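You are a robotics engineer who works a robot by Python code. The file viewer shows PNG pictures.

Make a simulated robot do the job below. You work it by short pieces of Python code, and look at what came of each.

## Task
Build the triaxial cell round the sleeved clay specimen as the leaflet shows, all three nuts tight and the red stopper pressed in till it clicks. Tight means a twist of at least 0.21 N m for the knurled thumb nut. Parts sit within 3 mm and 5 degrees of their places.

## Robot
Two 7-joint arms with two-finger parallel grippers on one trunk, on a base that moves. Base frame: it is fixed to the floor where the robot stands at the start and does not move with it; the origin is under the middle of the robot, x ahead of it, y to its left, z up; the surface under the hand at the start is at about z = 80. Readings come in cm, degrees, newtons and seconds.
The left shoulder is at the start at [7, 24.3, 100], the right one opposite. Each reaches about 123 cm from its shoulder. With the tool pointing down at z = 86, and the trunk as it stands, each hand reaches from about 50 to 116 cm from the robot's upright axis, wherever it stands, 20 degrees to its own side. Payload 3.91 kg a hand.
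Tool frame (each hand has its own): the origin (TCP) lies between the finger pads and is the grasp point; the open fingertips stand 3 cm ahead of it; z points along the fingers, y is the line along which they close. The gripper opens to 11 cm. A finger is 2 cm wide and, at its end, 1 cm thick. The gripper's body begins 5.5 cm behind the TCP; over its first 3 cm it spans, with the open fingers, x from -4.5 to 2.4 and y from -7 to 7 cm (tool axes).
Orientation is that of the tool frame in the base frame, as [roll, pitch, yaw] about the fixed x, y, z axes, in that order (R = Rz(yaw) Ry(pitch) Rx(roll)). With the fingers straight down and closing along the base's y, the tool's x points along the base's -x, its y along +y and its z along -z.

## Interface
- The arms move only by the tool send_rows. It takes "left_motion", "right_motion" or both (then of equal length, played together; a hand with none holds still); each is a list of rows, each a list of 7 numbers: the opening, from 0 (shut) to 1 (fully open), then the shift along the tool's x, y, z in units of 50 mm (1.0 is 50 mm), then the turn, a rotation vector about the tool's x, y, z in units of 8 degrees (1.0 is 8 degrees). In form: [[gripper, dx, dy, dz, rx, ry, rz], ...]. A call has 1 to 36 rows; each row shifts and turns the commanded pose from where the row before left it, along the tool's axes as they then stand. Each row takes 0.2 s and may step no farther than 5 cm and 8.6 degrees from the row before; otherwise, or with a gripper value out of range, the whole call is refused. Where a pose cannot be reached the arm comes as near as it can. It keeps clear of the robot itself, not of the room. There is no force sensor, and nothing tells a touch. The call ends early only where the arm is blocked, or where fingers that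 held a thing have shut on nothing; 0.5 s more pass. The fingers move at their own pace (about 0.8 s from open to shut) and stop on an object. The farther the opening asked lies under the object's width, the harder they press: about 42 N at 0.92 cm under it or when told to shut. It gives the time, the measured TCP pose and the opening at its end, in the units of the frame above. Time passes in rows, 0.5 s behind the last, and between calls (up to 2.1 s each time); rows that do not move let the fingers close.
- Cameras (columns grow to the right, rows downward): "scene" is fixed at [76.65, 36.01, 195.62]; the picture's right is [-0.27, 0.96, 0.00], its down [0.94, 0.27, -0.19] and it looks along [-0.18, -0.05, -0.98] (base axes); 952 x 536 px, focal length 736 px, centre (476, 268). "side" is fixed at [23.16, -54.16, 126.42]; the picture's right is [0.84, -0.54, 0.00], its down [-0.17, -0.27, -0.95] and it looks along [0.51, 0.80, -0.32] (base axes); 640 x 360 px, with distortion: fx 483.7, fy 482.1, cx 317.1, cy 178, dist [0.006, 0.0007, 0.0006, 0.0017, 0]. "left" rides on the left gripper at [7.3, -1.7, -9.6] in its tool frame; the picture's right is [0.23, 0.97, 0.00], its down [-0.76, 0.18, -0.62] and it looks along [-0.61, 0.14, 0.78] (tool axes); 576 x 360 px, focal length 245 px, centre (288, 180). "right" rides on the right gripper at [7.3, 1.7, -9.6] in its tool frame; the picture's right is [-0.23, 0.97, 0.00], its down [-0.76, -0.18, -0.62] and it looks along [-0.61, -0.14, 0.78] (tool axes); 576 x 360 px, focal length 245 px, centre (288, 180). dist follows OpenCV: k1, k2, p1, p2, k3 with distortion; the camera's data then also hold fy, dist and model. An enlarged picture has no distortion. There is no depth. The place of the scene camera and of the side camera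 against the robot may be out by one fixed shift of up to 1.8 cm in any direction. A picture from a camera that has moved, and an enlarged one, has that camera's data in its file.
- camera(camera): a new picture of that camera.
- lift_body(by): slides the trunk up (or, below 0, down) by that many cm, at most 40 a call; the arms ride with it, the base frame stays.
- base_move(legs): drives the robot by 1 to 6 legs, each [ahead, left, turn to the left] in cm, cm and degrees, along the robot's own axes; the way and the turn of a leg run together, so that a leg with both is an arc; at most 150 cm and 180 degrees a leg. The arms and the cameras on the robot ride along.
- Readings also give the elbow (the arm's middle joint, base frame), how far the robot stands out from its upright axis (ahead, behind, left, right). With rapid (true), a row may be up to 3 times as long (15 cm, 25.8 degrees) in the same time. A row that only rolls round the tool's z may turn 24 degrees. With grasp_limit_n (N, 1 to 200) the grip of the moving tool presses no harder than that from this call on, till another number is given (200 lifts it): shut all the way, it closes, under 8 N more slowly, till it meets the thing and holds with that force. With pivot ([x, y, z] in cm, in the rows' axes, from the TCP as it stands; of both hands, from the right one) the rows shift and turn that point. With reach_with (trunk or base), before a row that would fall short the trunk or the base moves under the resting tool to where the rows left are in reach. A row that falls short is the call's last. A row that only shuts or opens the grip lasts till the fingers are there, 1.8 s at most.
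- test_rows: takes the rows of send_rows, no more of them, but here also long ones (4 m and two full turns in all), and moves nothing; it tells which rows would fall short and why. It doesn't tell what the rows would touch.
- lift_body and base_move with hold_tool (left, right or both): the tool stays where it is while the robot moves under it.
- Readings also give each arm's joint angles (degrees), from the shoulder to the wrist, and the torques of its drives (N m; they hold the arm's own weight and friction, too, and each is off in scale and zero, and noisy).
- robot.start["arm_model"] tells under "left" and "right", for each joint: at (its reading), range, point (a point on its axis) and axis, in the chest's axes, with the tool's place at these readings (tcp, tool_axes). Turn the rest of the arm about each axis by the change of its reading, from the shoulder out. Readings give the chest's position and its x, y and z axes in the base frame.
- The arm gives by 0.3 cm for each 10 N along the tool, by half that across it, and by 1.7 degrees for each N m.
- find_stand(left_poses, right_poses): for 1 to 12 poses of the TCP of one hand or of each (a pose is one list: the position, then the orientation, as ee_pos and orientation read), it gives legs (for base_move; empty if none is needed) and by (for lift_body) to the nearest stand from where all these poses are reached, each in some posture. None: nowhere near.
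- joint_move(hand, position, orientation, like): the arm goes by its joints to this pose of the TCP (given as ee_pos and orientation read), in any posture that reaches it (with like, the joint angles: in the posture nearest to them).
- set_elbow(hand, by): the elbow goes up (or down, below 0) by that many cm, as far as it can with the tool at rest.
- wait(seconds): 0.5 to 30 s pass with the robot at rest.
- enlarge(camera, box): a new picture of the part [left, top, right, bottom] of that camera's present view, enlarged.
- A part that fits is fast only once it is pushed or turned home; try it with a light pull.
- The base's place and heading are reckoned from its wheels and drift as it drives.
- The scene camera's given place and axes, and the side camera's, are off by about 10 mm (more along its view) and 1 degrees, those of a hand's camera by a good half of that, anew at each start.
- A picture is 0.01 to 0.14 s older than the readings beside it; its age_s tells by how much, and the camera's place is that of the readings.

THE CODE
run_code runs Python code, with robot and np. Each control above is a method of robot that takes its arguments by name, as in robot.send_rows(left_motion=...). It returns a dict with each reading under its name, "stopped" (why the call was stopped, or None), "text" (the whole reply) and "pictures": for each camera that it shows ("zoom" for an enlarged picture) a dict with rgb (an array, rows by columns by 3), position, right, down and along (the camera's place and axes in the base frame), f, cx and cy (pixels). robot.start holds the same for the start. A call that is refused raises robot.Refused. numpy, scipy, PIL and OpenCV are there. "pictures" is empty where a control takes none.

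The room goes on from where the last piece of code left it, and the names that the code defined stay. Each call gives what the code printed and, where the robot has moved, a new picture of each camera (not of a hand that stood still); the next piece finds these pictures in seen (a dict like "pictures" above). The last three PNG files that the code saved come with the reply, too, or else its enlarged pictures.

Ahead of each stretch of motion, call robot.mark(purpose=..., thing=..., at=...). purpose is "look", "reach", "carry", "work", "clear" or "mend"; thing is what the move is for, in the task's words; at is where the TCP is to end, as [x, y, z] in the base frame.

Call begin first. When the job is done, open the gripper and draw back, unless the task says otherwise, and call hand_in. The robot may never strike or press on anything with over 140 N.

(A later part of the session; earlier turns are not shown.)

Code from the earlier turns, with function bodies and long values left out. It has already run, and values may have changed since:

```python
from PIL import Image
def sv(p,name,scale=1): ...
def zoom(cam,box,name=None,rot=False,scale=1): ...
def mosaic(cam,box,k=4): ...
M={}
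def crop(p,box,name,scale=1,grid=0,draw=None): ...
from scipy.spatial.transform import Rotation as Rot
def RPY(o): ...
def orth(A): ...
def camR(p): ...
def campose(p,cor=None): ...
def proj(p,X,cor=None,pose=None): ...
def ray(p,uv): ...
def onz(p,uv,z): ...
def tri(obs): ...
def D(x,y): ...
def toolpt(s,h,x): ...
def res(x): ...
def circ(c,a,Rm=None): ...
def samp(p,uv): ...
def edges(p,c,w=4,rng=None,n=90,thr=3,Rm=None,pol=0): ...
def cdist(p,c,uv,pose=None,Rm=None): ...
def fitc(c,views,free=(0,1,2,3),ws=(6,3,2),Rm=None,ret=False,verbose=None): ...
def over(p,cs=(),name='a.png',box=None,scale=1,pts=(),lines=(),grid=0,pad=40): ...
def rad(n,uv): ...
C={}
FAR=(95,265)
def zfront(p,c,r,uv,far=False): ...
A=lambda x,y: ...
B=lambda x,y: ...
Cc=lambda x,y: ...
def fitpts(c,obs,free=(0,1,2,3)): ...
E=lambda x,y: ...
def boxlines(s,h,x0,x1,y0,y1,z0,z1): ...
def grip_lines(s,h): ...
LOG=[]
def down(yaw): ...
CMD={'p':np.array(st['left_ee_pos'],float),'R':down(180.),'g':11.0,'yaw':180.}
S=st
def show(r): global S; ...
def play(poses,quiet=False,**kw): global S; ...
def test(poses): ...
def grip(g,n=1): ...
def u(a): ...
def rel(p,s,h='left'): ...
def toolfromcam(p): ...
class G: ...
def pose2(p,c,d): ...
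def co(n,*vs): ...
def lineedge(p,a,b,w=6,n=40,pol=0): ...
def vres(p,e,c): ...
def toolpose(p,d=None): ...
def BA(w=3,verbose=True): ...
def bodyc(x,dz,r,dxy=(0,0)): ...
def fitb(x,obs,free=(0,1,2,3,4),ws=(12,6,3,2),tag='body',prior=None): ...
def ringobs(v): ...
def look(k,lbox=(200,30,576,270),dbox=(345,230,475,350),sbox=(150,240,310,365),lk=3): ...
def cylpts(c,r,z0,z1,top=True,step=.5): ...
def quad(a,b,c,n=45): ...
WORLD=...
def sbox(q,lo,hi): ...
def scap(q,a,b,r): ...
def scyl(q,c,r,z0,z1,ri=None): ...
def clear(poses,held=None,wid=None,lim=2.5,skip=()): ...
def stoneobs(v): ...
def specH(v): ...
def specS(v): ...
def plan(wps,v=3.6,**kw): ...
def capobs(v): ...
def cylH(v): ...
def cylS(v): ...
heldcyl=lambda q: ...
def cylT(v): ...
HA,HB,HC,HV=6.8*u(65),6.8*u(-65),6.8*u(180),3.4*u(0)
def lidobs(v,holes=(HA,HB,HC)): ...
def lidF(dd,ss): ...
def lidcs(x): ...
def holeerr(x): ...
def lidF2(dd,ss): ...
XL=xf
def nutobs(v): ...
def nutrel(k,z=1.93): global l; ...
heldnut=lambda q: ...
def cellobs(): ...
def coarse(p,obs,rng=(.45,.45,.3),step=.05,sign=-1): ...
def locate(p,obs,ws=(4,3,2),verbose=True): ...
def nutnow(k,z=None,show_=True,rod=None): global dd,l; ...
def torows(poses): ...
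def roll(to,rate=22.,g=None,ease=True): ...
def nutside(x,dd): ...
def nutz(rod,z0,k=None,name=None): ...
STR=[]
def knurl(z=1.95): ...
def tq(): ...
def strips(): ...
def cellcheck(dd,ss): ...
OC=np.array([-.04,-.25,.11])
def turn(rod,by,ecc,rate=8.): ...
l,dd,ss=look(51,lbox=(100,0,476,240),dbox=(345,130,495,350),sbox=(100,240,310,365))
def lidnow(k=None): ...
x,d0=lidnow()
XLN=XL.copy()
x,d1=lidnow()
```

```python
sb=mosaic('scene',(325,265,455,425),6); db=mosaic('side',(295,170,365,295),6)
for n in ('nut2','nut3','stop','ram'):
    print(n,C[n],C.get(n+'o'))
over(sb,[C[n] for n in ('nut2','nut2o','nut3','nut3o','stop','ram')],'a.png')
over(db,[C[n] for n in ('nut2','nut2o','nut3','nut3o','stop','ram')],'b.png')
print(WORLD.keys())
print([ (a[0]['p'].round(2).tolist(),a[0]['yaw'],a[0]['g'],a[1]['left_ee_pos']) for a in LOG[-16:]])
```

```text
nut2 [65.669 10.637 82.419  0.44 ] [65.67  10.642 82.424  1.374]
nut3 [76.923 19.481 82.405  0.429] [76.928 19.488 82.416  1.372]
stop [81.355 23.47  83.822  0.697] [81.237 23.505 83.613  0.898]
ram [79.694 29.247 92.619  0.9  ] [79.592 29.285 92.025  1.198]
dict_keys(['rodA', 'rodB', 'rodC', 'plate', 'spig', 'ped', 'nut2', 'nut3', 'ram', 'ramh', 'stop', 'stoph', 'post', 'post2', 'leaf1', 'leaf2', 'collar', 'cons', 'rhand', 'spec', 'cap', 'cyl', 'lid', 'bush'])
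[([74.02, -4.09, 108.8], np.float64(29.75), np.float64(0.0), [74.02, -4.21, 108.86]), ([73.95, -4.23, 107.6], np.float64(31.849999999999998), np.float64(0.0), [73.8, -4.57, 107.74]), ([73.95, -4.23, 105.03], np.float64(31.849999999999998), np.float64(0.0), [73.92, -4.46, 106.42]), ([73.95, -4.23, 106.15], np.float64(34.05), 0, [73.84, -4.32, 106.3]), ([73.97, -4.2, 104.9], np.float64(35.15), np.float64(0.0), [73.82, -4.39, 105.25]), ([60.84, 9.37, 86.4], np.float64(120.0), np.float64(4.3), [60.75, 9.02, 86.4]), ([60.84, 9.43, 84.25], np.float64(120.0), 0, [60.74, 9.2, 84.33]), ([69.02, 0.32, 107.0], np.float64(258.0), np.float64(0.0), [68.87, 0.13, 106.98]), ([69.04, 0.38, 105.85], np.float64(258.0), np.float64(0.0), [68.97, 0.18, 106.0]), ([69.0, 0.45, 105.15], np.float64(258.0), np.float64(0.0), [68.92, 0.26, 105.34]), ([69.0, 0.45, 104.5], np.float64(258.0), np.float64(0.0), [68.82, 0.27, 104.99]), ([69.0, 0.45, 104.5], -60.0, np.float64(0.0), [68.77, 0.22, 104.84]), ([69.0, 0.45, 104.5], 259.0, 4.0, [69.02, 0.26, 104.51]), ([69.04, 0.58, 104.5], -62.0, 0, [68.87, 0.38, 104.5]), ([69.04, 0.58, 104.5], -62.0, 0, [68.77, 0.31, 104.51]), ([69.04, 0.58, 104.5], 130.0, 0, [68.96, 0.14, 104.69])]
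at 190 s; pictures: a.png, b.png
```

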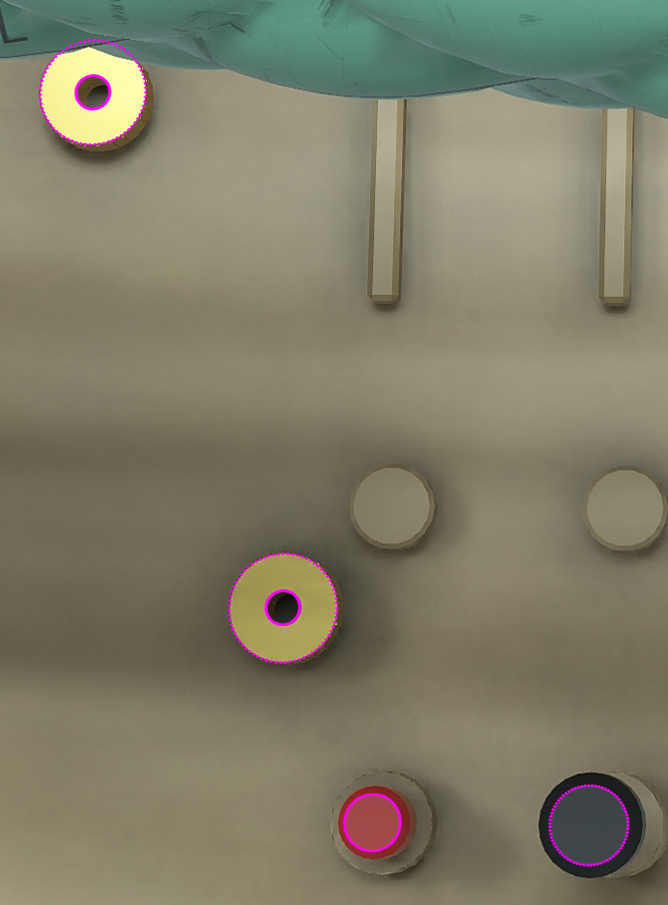

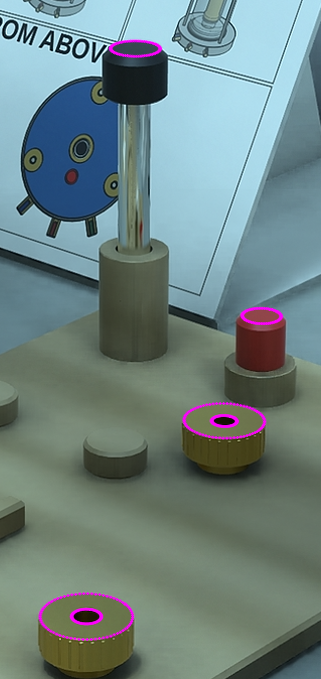

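```python
WORLD['nutB']=cylpts(C['rodB'][:2],1.4,101.05,102.65)
OB=np.array([-.05,-.25,.1]); n=C['nut2']; p0=CMD['p'].copy()
tgt=np.r_[n[:2]-OB[:2],86.4]
robot.mark(purpose='clear',thing='first knurled nut',at=[float(p0[0]),float(p0[1]),107.5])
play(grip(4.0),quiet=True)
ps=plan([(p0[0],p0[1],107.8,14,4.2),(tgt[0]-.3,tgt[1]+.8,107,70,4.3),(tgt[0],tgt[1],91,120,4.3),(*tgt,120,4.3,1.6)],blend=[1.8,5,2])
b=clear(ps); test(ps)
if min([v[0] for k,v in b.items()]+[9])>.3:
    robot.mark(purpose='reach',thing='second knurled nut',at=[float(n[0]),float(n[1]),84.35])
    play(ps)
    l,_,_=look(52,lbox=(100,0,476,240),dbox=None,sbox=None)
    P,R=locate(l,[(C['nut2'],None,1),(C['nut2o'],FAR,0),(C['nut3o'],FAR,0)])
    over(l,[C['nut2'],C['nut2o'],C['nut3o']],'a.png',box=[0,0,1128,720]); print(R.T@(n[:3]-P))
```

```text
20 rows; clearance {'rodB': (1.39, 'tip', 1), 'cyl': (2.18, 'tip', 0), 'lid': (0.77, 'tip', 0), 'bush': (1.99, 'finger', 0), 'nutB': (0.4, 'tip', 0), 'nut2': (1.14, 'tip', 19)}
20 rows: every row is in reach
t 197.0 stopped None pos [65.61, 10.75, 86.48] ori [179.9, 0.1, 119.9] w 4.29
   meas-cmd [-0.109 -0.137  0.08 ] [ 0.263  0.013 -0.1  ] q [80.8, 39.7, -106.2, 113.0, 73.5, -72.6, 16.9] tq [41.78, 2.64, 18.1, 4.19, -0.08, -0.19, -0.36] elbow [50.21, 55.7, 121.87] chest [1.39, -0.03, 129.94] [-0.06, 0.14, 0.1]
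d [ 0.137 -0.04  -0.167  0.005 -0.     0.019] [(60, 0.27), (60, 0.28), (2, 1.79)] 
 tool [65.81  10.59  86.464] [179.788   0.188 119.848] tool-cmd [ 0.09  -0.298  0.064] [ 0.243 -0.128 -0.151]
[ 0.124 -0.113  4.044]
at 197 s; pictures: scene, left, side, a.png
```

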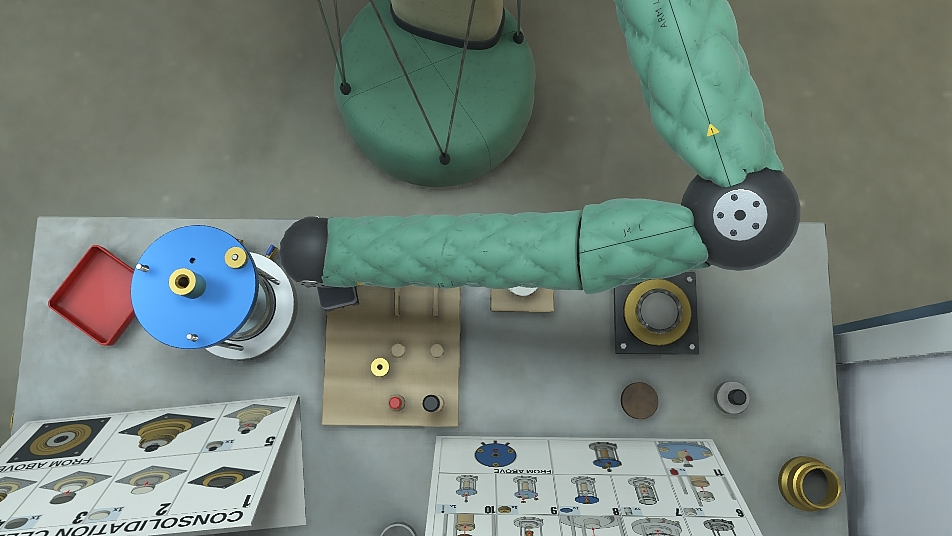

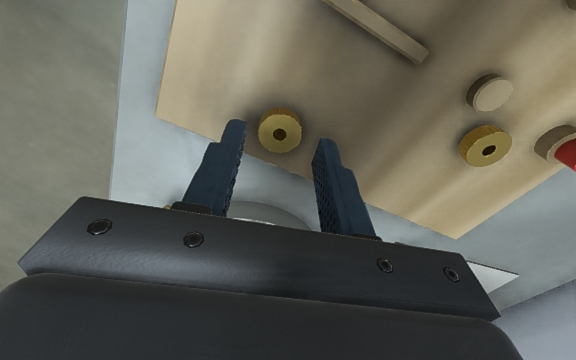

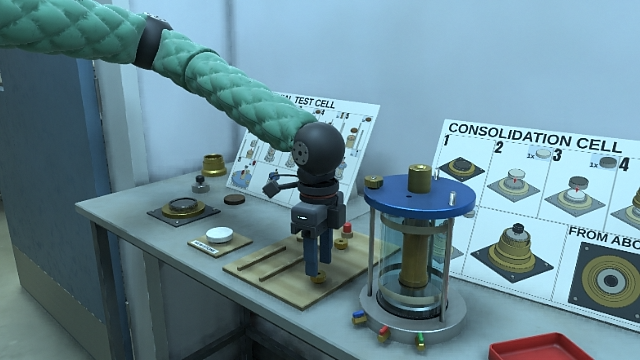

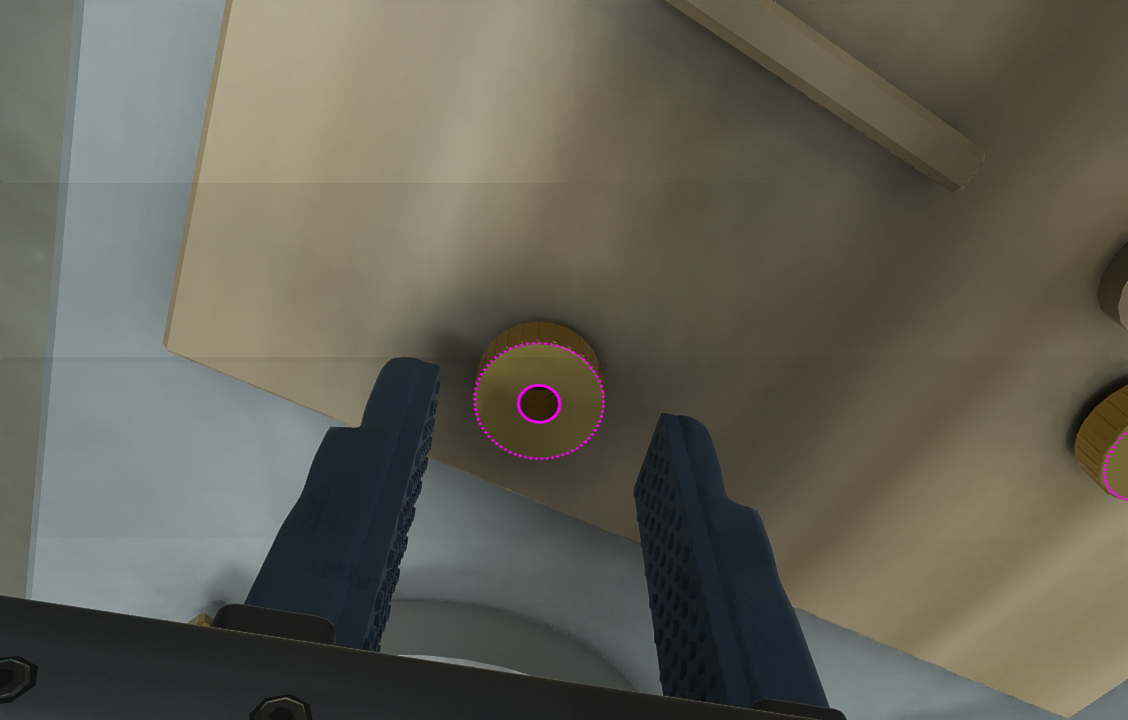

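```python
OB=np.array([.06,-.27,.07]); tgt=np.r_[n[:2],84.35]-OB
play(plan([(*tgt,120,3.9,1.0)])+[(tgt,Rot.from_rotvec(np.radians([-.3,-.15,0])).as_matrix()@down(120),0,120.)],grasp_limit_n=20)
RN,_=nutrel(53); over(l,[C['nut2'],C['nut2o']],'a.png')
```

```text
t 199.7 stopped None pos [65.6, 10.6, 84.53] ori [-179.8, 0.3, 119.9] w 2.62
   meas-cmd [-0.009 -0.307  0.25 ] [-0.06   0.173 -0.101] q [79.7, 39.3, -107.1, 111.9, 72.6, -71.0, 16.6] tq [41.74, 4.37, 16.05, 4.25, 0.12, -0.7, -0.32] elbow [50.25, 55.71, 121.2] chest [1.39, -0.05, 129.89] [-0.06, 0.14, 0.1]
body [65.526 10.786 82.526 -0.425  0.381] [(60, 0.21), (56, 0.6)]
nut in tool [ 0.026 -0.001  1.974]
at 200 s; pictures: scene, left, side, a.png
```

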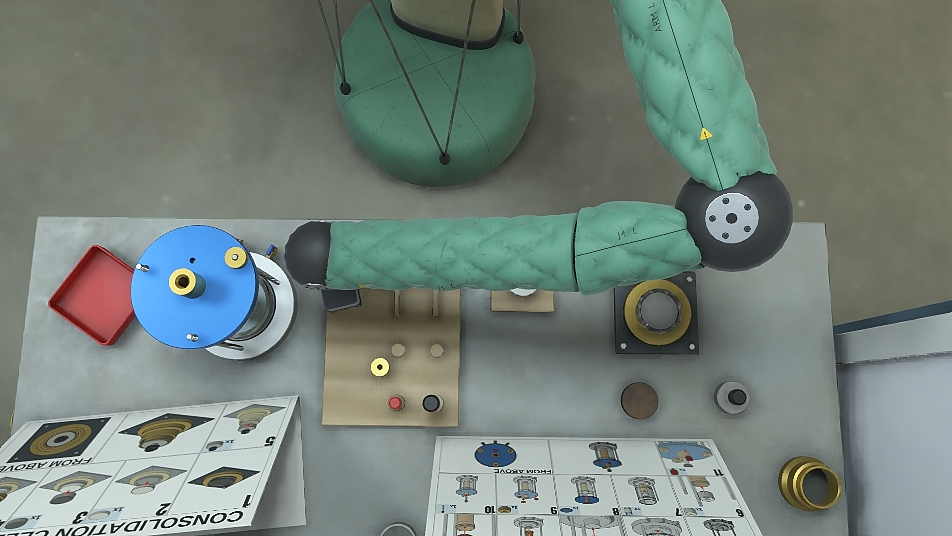

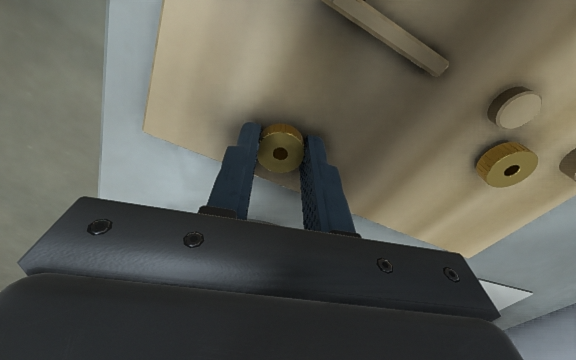

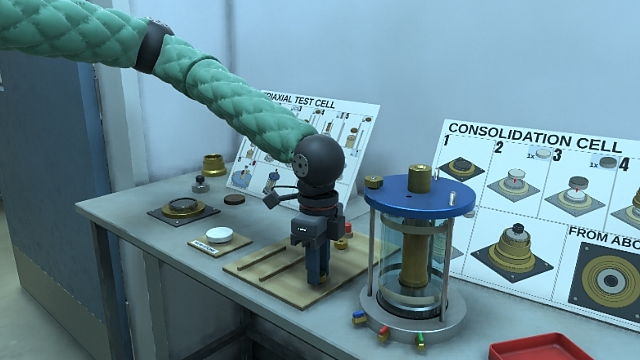

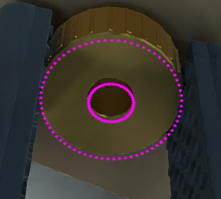

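```python
del WORLD['nut2']
p0=CMD['p'].copy(); rd=C['rodA']; t=rd[:2]-OC[:2]
ps=plan([(p0[0],p0[1],88,122,0,2.2),(p0[0]-.3,p0[1],109.3,170,0),(t[0]-1.5,t[1]+2.2,109.3,245,0),(t[0],t[1],108.2,256,0),(t[0],t[1],107.0,258,0,1.0)],blend=[1.5,5,1.5,1])
b=clear(ps,held=heldnut,wid=2.7,lim=6); test(ps)
if min([v[0] for k,v in b.items()]+[9])>.3:
    robot.mark(purpose='carry',thing='second knurled nut',at=[float(rd[0]),float(rd[1]),105.0])
    play(ps)
    xh,P,R=nutnow(54,rod='rodA')
```

```text
22 rows; clearance {'lid': (2.39, 'held', 21), 'nutB': (3.09, 'held', 13), 'rodB': (2.84, 'held', 14), 'bush': (1.1, 'held', 16), 'rodA': (0.55, 'held', 21), 'cyl': (3.78, 'held', 21)}
22 rows: every row is in reach
t 204.6 stopped None pos [73.69, -11.31, 107.13] ori [-179.8, -0.2, -101.9] w 2.62
   meas-cmd [-0.018 -0.303  0.13 ] [ 0.063 -0.004  0.1  ] q [91.7, 17.8, -95.2, 97.6, 90.2, -84.7, 157.7] tq [50.7, 2.44, 20.37, 0.84, -0.02, -0.27, -0.34] elbow [59.7, 36.98, 131.12] chest [1.46, -0.21, 129.97] [-0.06, 0.14, 0.1]
d [ 0.15  -0.122 -0.017 -0.003 -0.049 -0.01 ] [(0, None), (26, 0.21), (6, 0.75), (1, 0.5)] 
 tool [ 73.755 -11.354 107.04 ] [-179.69    -0.107 -102.101] tool-cmd [ 0.047 -0.347  0.04 ] [ 0.131 -0.131 -0.1  ]
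nut hand [ 73.774 -11.364 105.033   0.196   0.024] [(60, 0.31), (59, 0.28)]
   in tool [ 0.002 -0.01   2.007] [ 0.106 -0.107  2.144]
at 205 s; pictures: scene, left, side, a.png, b.png
```

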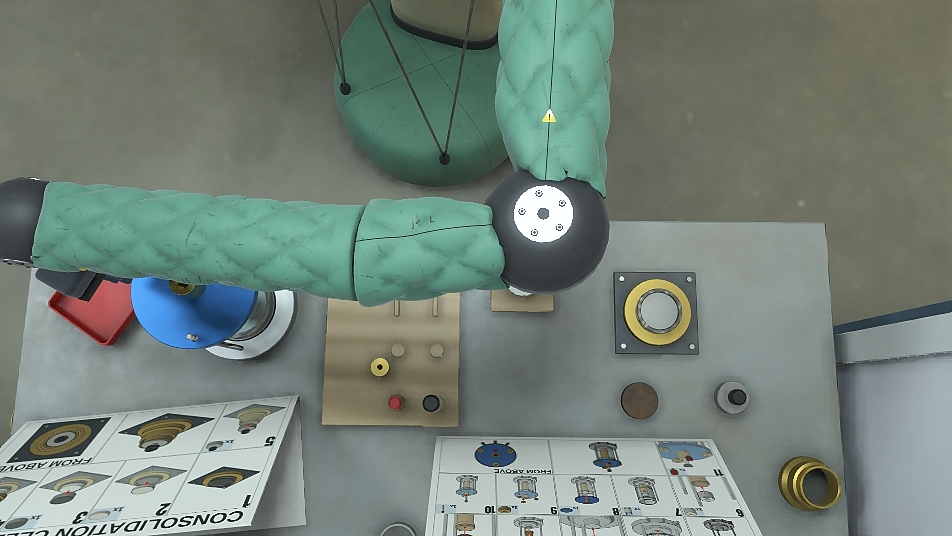

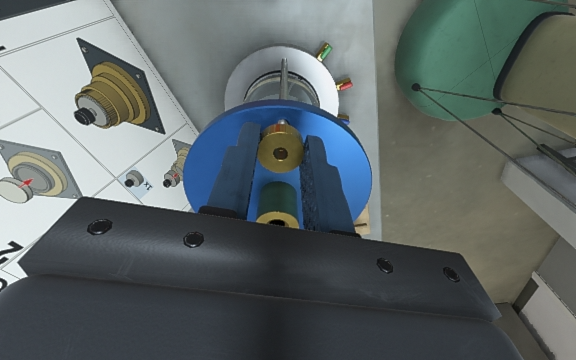

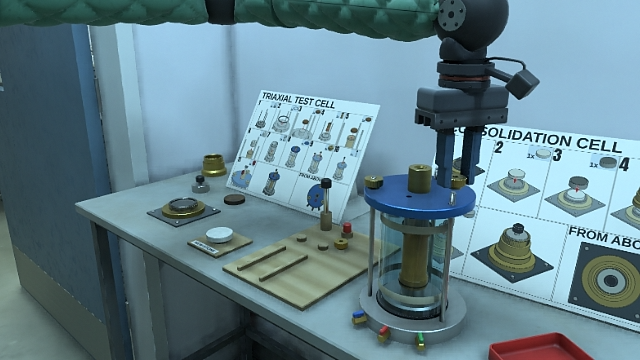

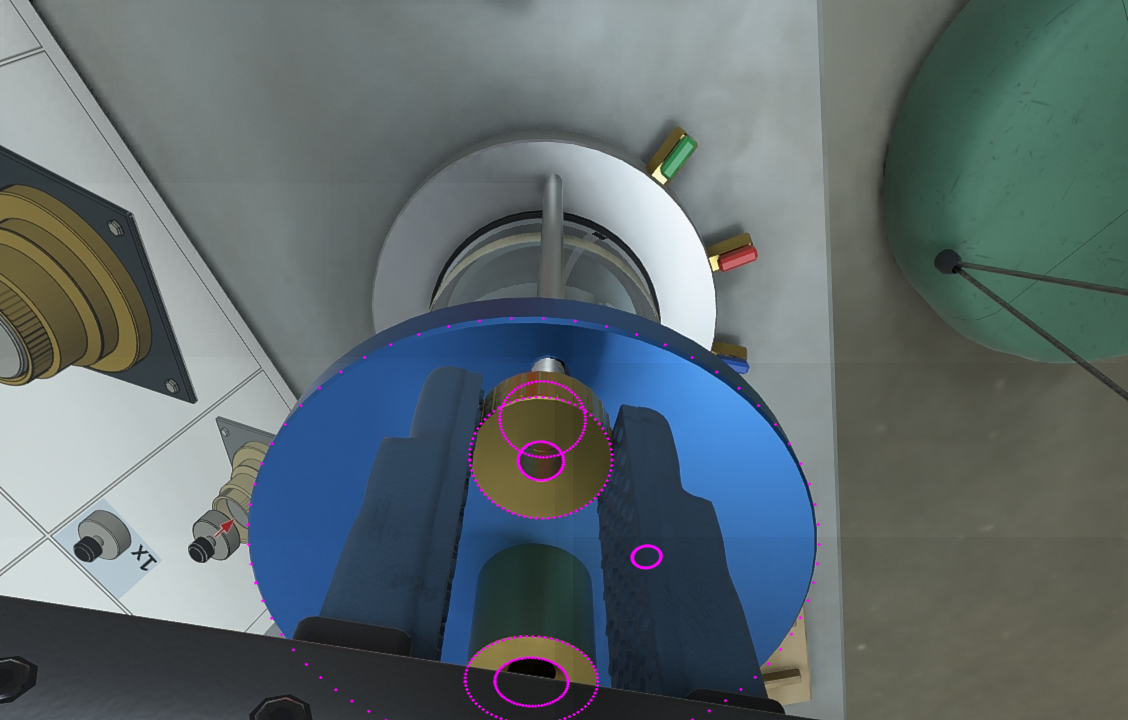

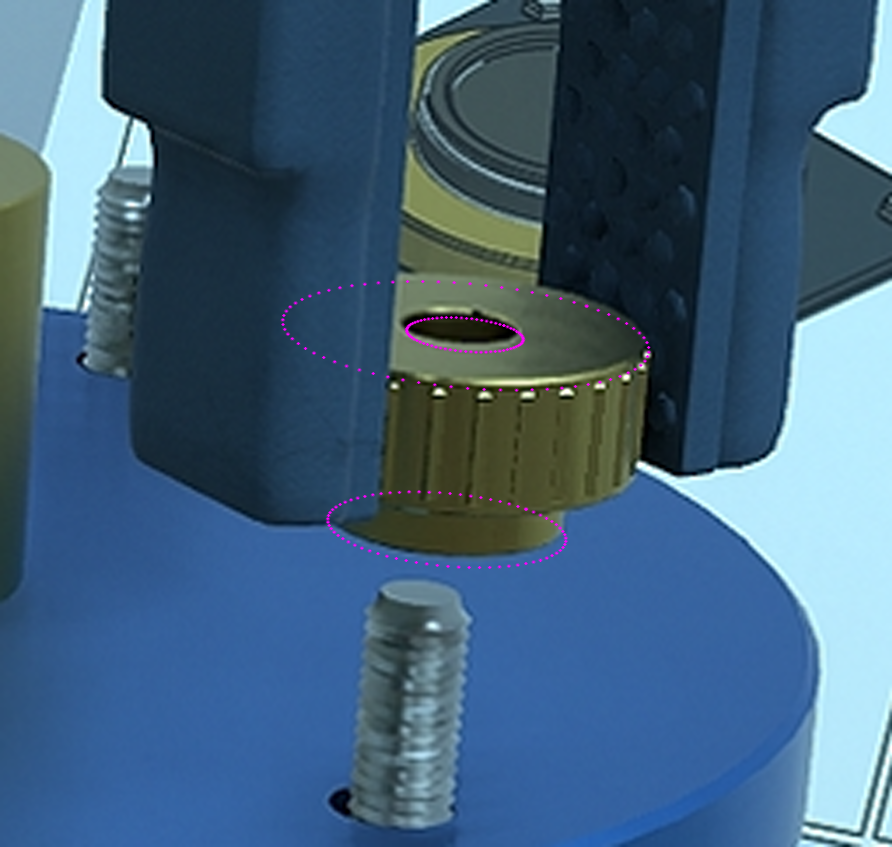

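```python
t=CMD['p'][:2]+[-.06,.04]
play(plan([(t[0],t[1],106.6,258,0,.3),(t[0],t[1],105.8,258,0,.3)],blend=.1,v0=.2,vend=.2))
xh,P,R=nutnow(55,rod='rodA'); nutside(xh,dd)
```

```text
t 205.9 stopped None pos [73.5, -11.28, 105.96] ori [-179.9, -0.1, -102.0] w 2.62
   meas-cmd [-0.148 -0.313  0.16 ] [0.181 0.073 0.   ] q [91.0, 17.7, -95.6, 97.4, 89.5, -84.3, 157.7] tq [51.26, 0.59, 21.16, 0.08, -0.1, 0.12, -0.28] elbow [59.72, 37.08, 130.46] chest [1.46, -0.2, 129.96] [-0.06, 0.14, 0.1]
d [ 0.206  0.229  0.023  0.025 -0.023 -0.018] [(0, None), (10, 0.68), (4, 0.24), (1, 0.27)] 
 tool [ 73.796 -10.973 106.094] [-179.925    0.025 -102.236] tool-cmd [ 0.147 -0.007  0.294] [ 0.309  0.071 -0.236]
nut hand [ 73.813 -10.972 104.122   0.331   0.129] [(53, 0.28), (57, 0.23)]
   in tool [-0.004 -0.015  1.972] [0.145 0.285 1.233]
nut side [ 73.813 -10.972 104.113   0.      0.   ] [(7, 0.6), (17, 0.87)]
at 206 s; pictures: scene, left, side, a.png, b.png
```

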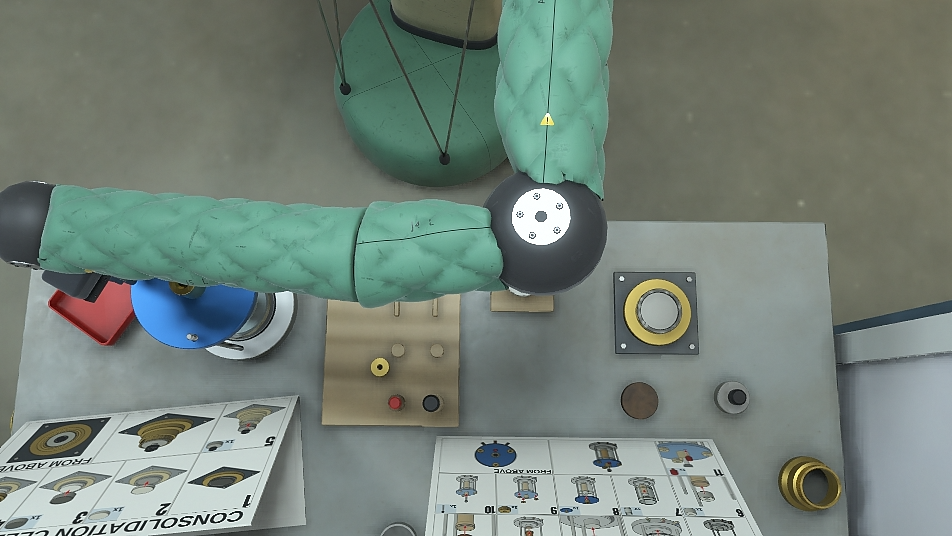

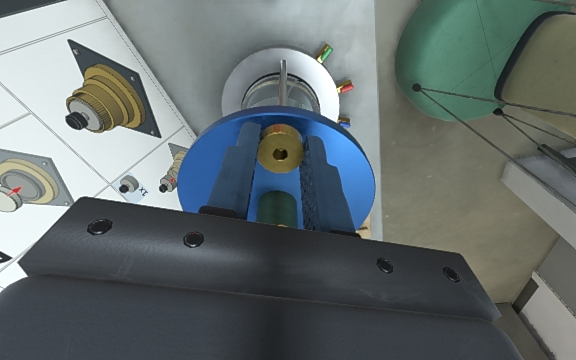

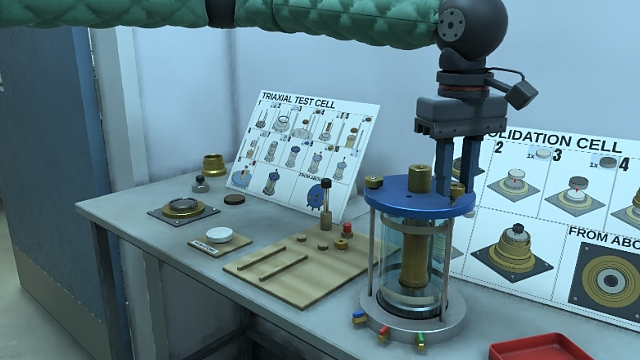

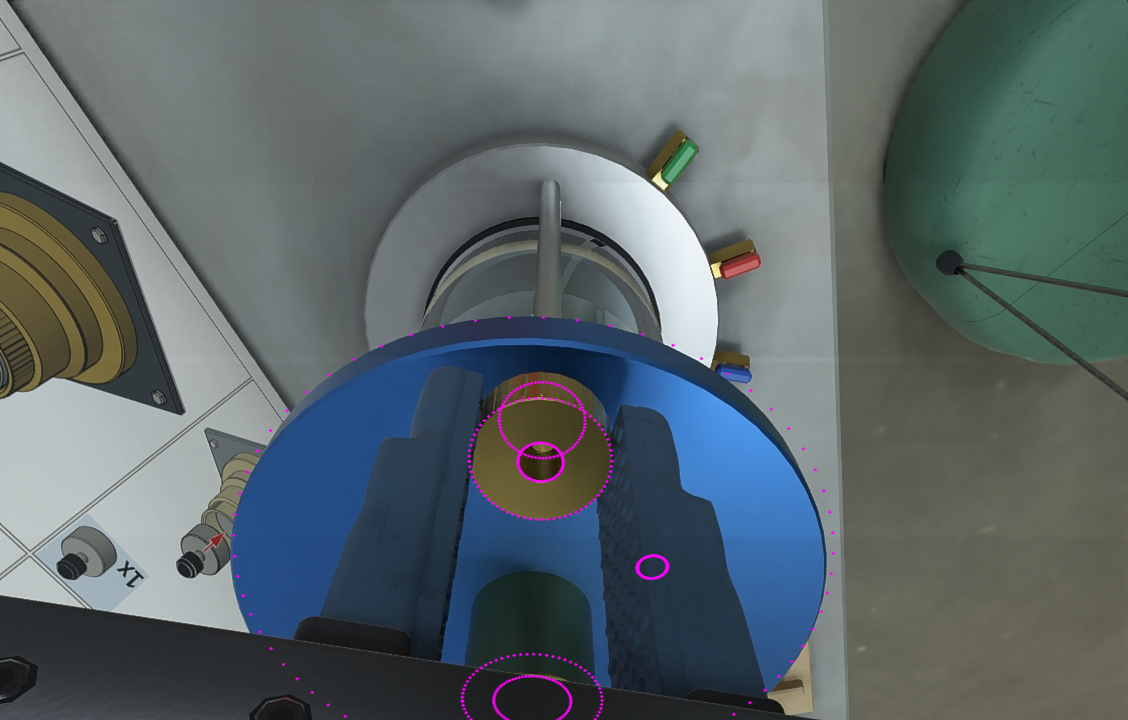

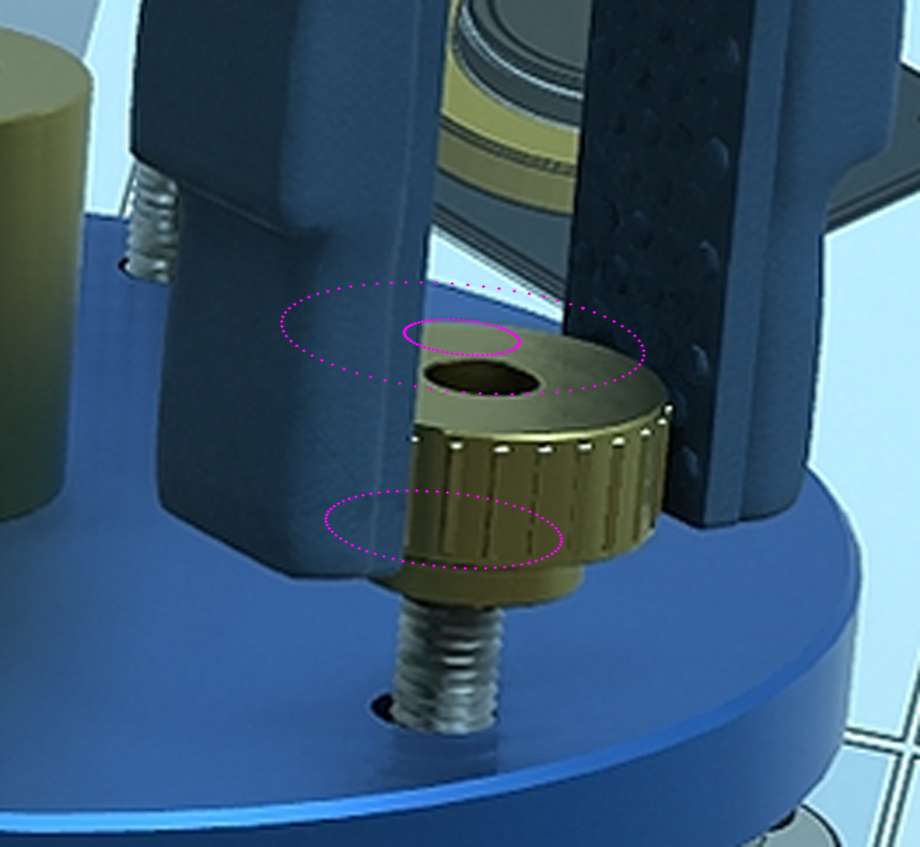

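```python
print(nutz('rodA',103.9))
t=np.array([73.67,-10.98])
play(plan([(t[0],t[1],104.7,258,0,.35)],v0=.25,vend=.15))
z0=nutz('rodA',103.14); print(z0)
if z0<103.25:
    robot.mark(purpose='work',thing='second knurled nut',at=[73.67,-11.26,104.6])
    play(roll(-60,g=0)); print(nutz('rodA',103.05,name='a.png'))
    RN,_=nutrel(56)
```

```text
103.90647925816407
t 206.8 stopped None pos [73.6, -11.42, 105.21] ori [180.0, -0.1, -102.1] w 2.58
   meas-cmd [-0.07 -0.44  0.51] [ 0.202  0.171 -0.1  ] q [90.4, 17.7, -95.8, 97.3, 89.1, -84.0, 157.6] tq [47.3, 0.66, 16.92, 0.85, -0.2, 0.12, -0.34] elbow [59.76, 37.31, 129.97] chest [1.38, -0.21, 129.8] [-0.06, 0.14, 0.1]
103.16011898124054
t 210.5 stopped None pos [73.63, -11.36, 105.04] ori [-180.0, -0.3, -59.7] w 2.54
   meas-cmd [-0.04 -0.38  0.34] [0.04 0.   0.3 ] q [90.6, 17.7, -96.4, 97.3, 89.1, -83.3, -160.0] tq [46.35, 0.03, 16.47, 1.6, 0.37, -0.11, -0.4] elbow [59.53, 37.35, 130.48] chest [1.44, -0.34, 130.05] [-0.06, 0.14, 0.1]
103.02729715199301
body [ 73.666 -11.19  103.056  -0.325  -0.475] [(60, 0.29), (49, 0.28)]
nut in tool [-0.026 -0.01   1.933]
at 210 s; pictures: scene, left, side, a.png
```

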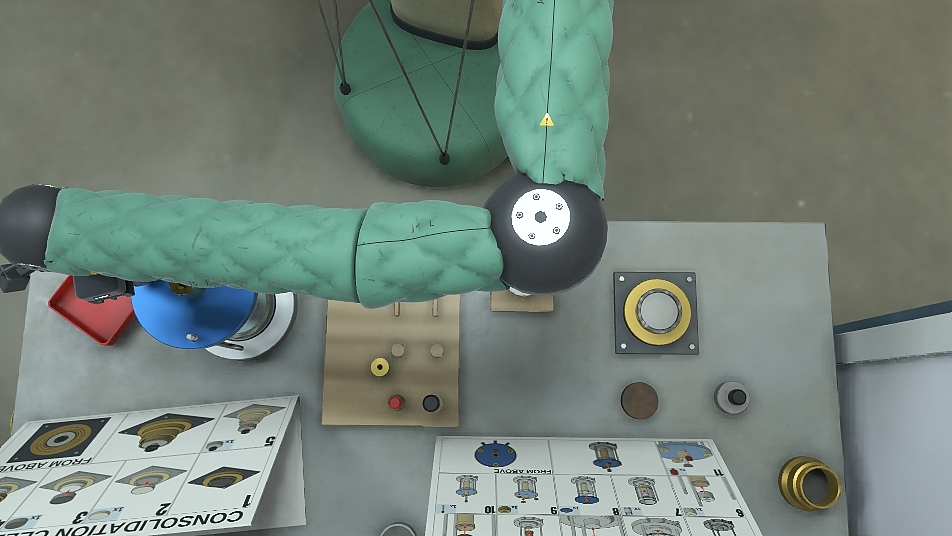

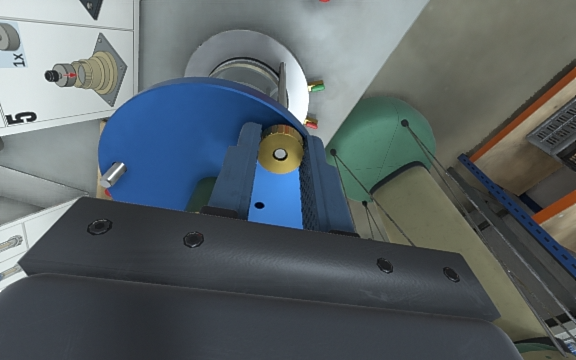

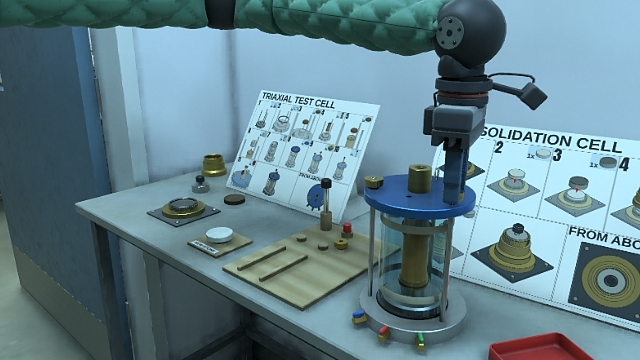

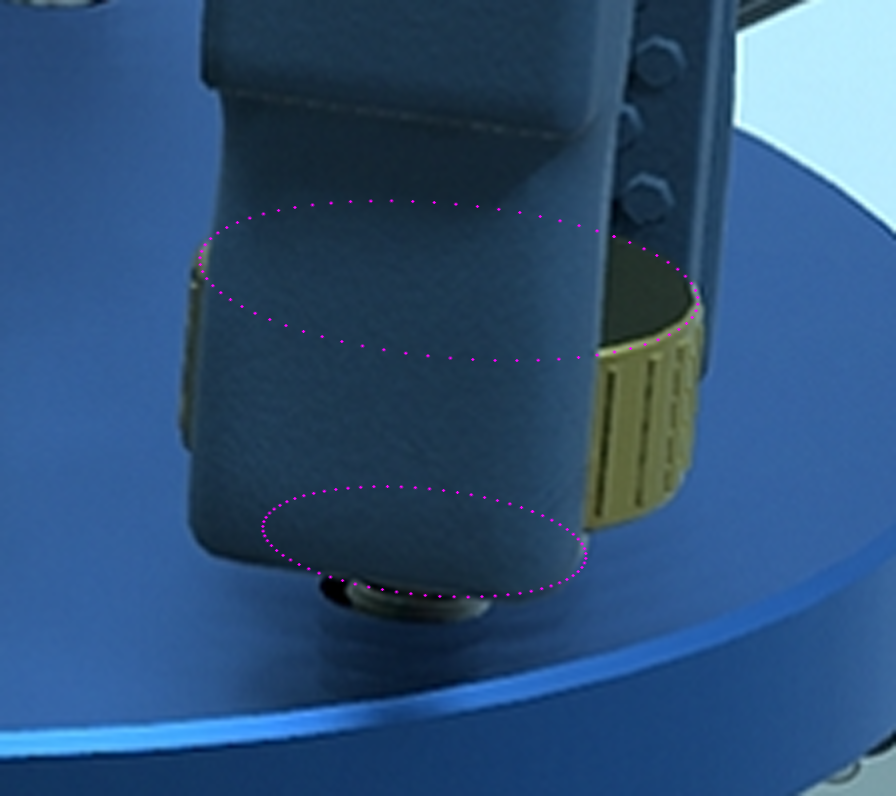

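```python
def windback(to,p=None,g=4.0):
    ps=roll(to,rate=23,g=g); p0=CMD['p'].copy(); p=p0 if p is None else np.array(p,float)
    return grip(g)+[(p0+(p-p0)*min(1,(i+1)/(len(ps)*.7)),a[1],a[2],a[3]) for i,a in enumerate(ps)]
play(windback(260,[73.67,-10.98,104.45]))
rl,R=nutrel(57,z=1.55); print('offset world',R@rl, nutz('rodA',103.03))
```

```text
t 214.7 stopped None pos [73.56, -11.32, 104.61] ori [180.0, -0.2, -100.2] w 4.04
   meas-cmd [-0.11 -0.34  0.16] [ 0.103  0.185 -0.2  ] q [90.7, 17.7, -96.3, 97.4, 89.4, -83.6, 159.5] tq [50.52, 0.88, 19.42, -0.08, 0.0, -0.17, -0.39] elbow [59.53, 37.27, 130.07] chest [1.45, -0.19, 129.5] [-0.06, 0.14, 0.1]
body [ 73.562 -11.205 103.112  -0.47    0.344] [(60, 0.26), (60, 0.21)]
nut in tool [-0.008  0.002  1.537]
offset world [-0.001  0.004 -1.537] 103.0680838643715
at 215 s; pictures: scene, left, side, 794_zoom.png, 795_zoom.png
```

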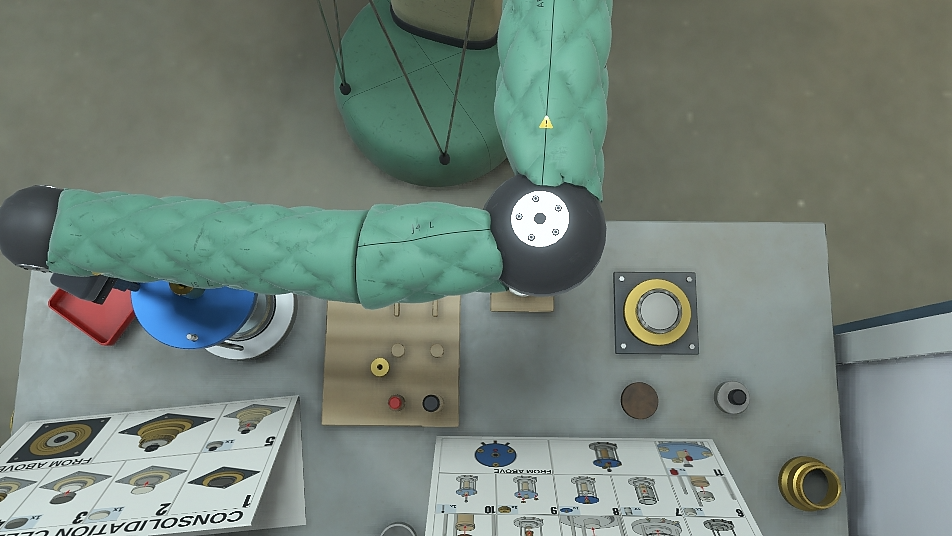

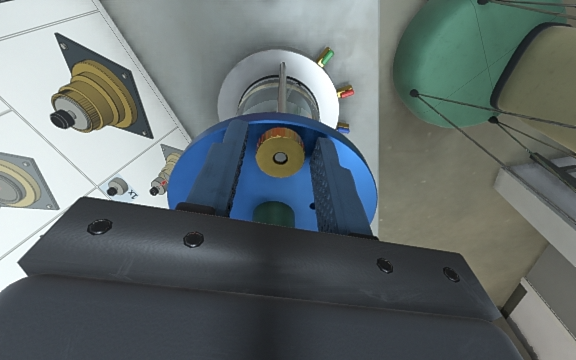

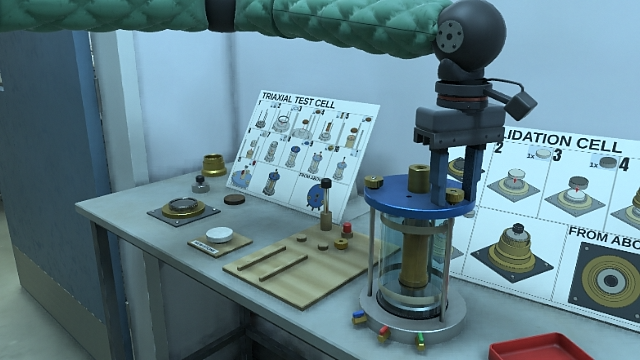

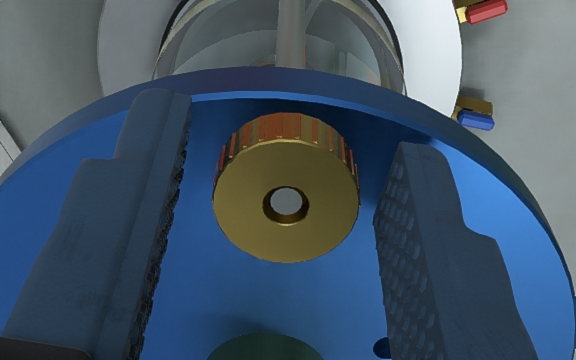

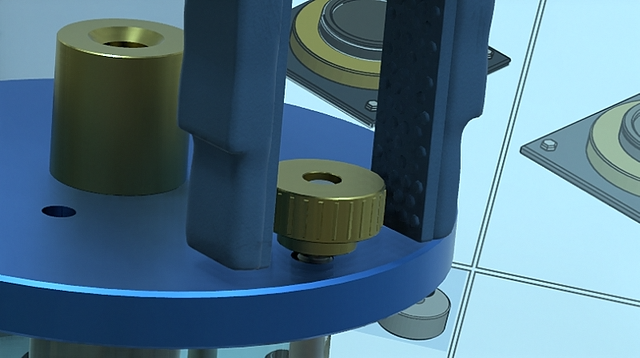

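```python
z=103.068
for i in range(3):
    play(grip(0)+roll(-62,g=0),quiet=True); print('t7',S['left_joint torques'][4:],S['left_orientation'],S['left_width'])
    play(windback(260),quiet=True)
    z1=nutz('rodA',z-.11,name='a.png'); print(z1,z1-z); z=z1
rl,R=nutrel(58,z=1.85); print('offset world',R@rl); show(S)
```

```text
t7 [0.33, 0.37, -0.26] [-179.9, -0.1, -62.2] 2.53
102.96339682382764 -0.10460317617236115
t7 [0.07, 0.0, -0.26] [-180.0, -0.1, -62.1] 2.57
102.83513999636216 -0.12825682746547784
t7 [0.63, 0.08, -0.33] [179.9, 0.1, -62.4] 2.56
102.75059157750381 -0.08454841885834696
body [ 73.511 -11.144 102.78   -0.395   0.12 ] [(50, 0.46), (60, 0.19)]
nut in tool [ 0.096 -0.044  1.912]
offset world [ 0.024 -0.108 -1.912]
t 242.6 stopped None pos [73.53, -11.14, 104.66] ori [179.9, -0.2, -100.2] w 4.05
   meas-cmd [-0.14 -0.16  0.21] [ 0.121  0.283 -0.201] q [90.7, 17.8, -96.2, 97.5, 89.4, -83.7, 159.5] tq [50.62, 2.08, 20.31, 0.64, -0.07, -0.2, -0.25] elbow [59.31, 37.57, 129.87] chest [1.42, -0.18, 129.31] [-0.06, 0.14, 0.1]
at 243 s; pictures: scene, side, a.png
```

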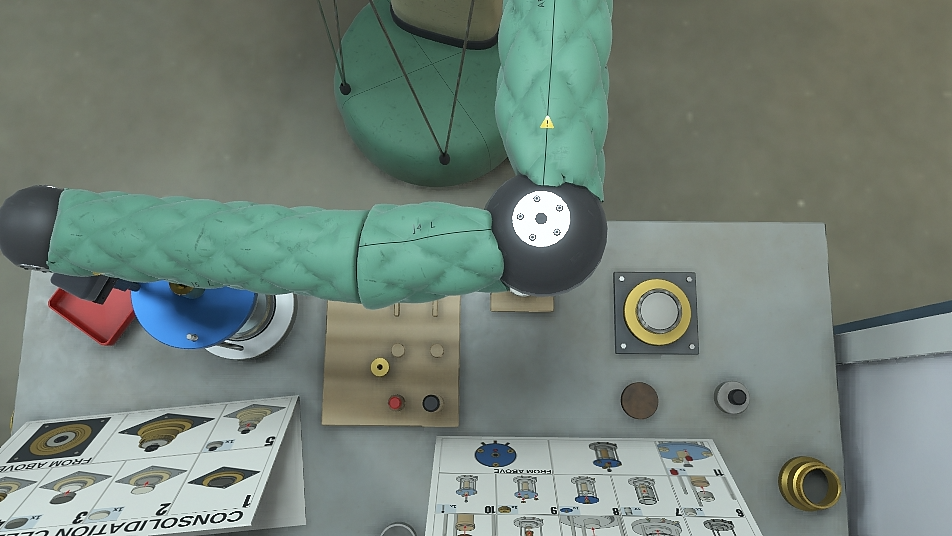

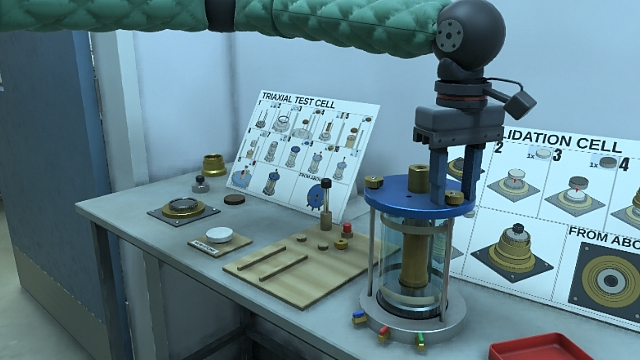

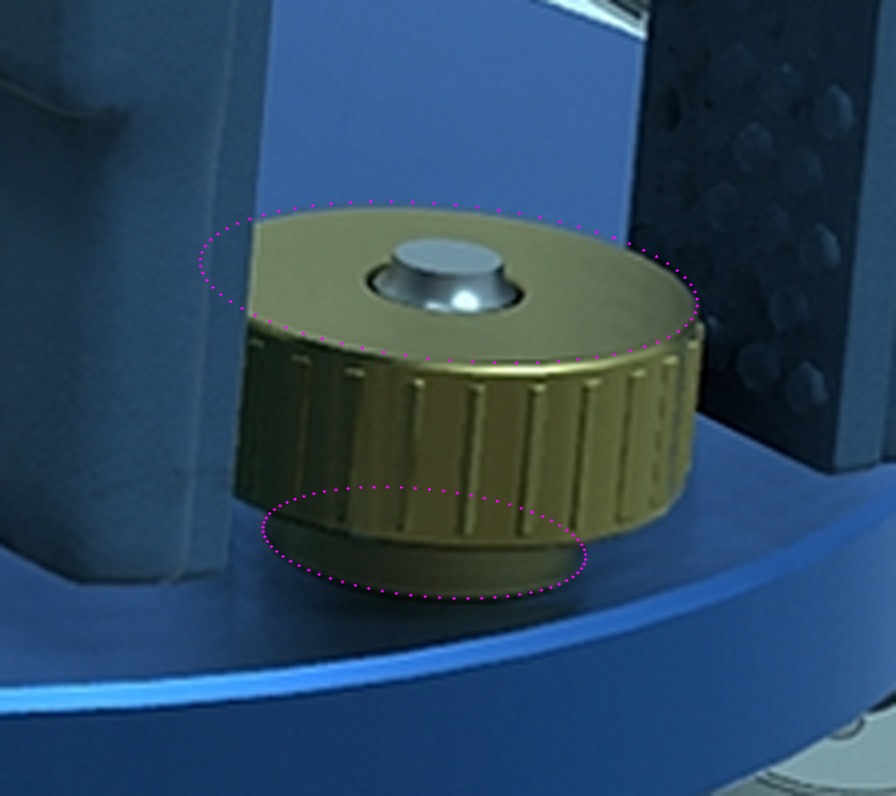

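```python
STR.clear()
play(grip(0)+roll(100,g=0),quiet=True,grasp_limit_n=200); tq()
rl,R=nutrel(59,z=1.9)
for i in range(3):
    play(roll(CMD['yaw']-20,rate=7,g=0,ease=False),quiet=True); tq()
    if S['left_joint torques'][6]<-.7: break
x,d1=lidnow(); strips(); over(d1,list(lidcs(XL)),'a.png',scale=1.2)
```

```text
yaw 100 lag 0.10 t7 -0.46 t56 [0.0, 0.73] w 2.5 z 104.64 knurl (4.1, 0.24)
body [ 73.586 -11.143 102.738  -0.039   0.127] [(52, 0.37), (51, 0.25)]
nut in tool [-0.001 -0.001  2.028]
yaw 80 lag 0.20 t7 -0.44 t56 [-0.16, 0.75] w 2.5 z 104.64 knurl (6.1, 0.2)
yaw 60 lag 0.50 t7 -0.62 t56 [-0.08, 0.27] w 2.51 z 104.63 knurl (-7.4, 0.4)
yaw 40 lag 1.10 t7 -1.01 t56 [-0.29, 0.34] w 2.52 z 104.62 knurl (-5.3, 0.2)
lid-XL [ 0.064  0.077 -0.034  0.033 -0.004  0.209]
at 249 s; pictures: scene, left, side, c.png, a.png
```

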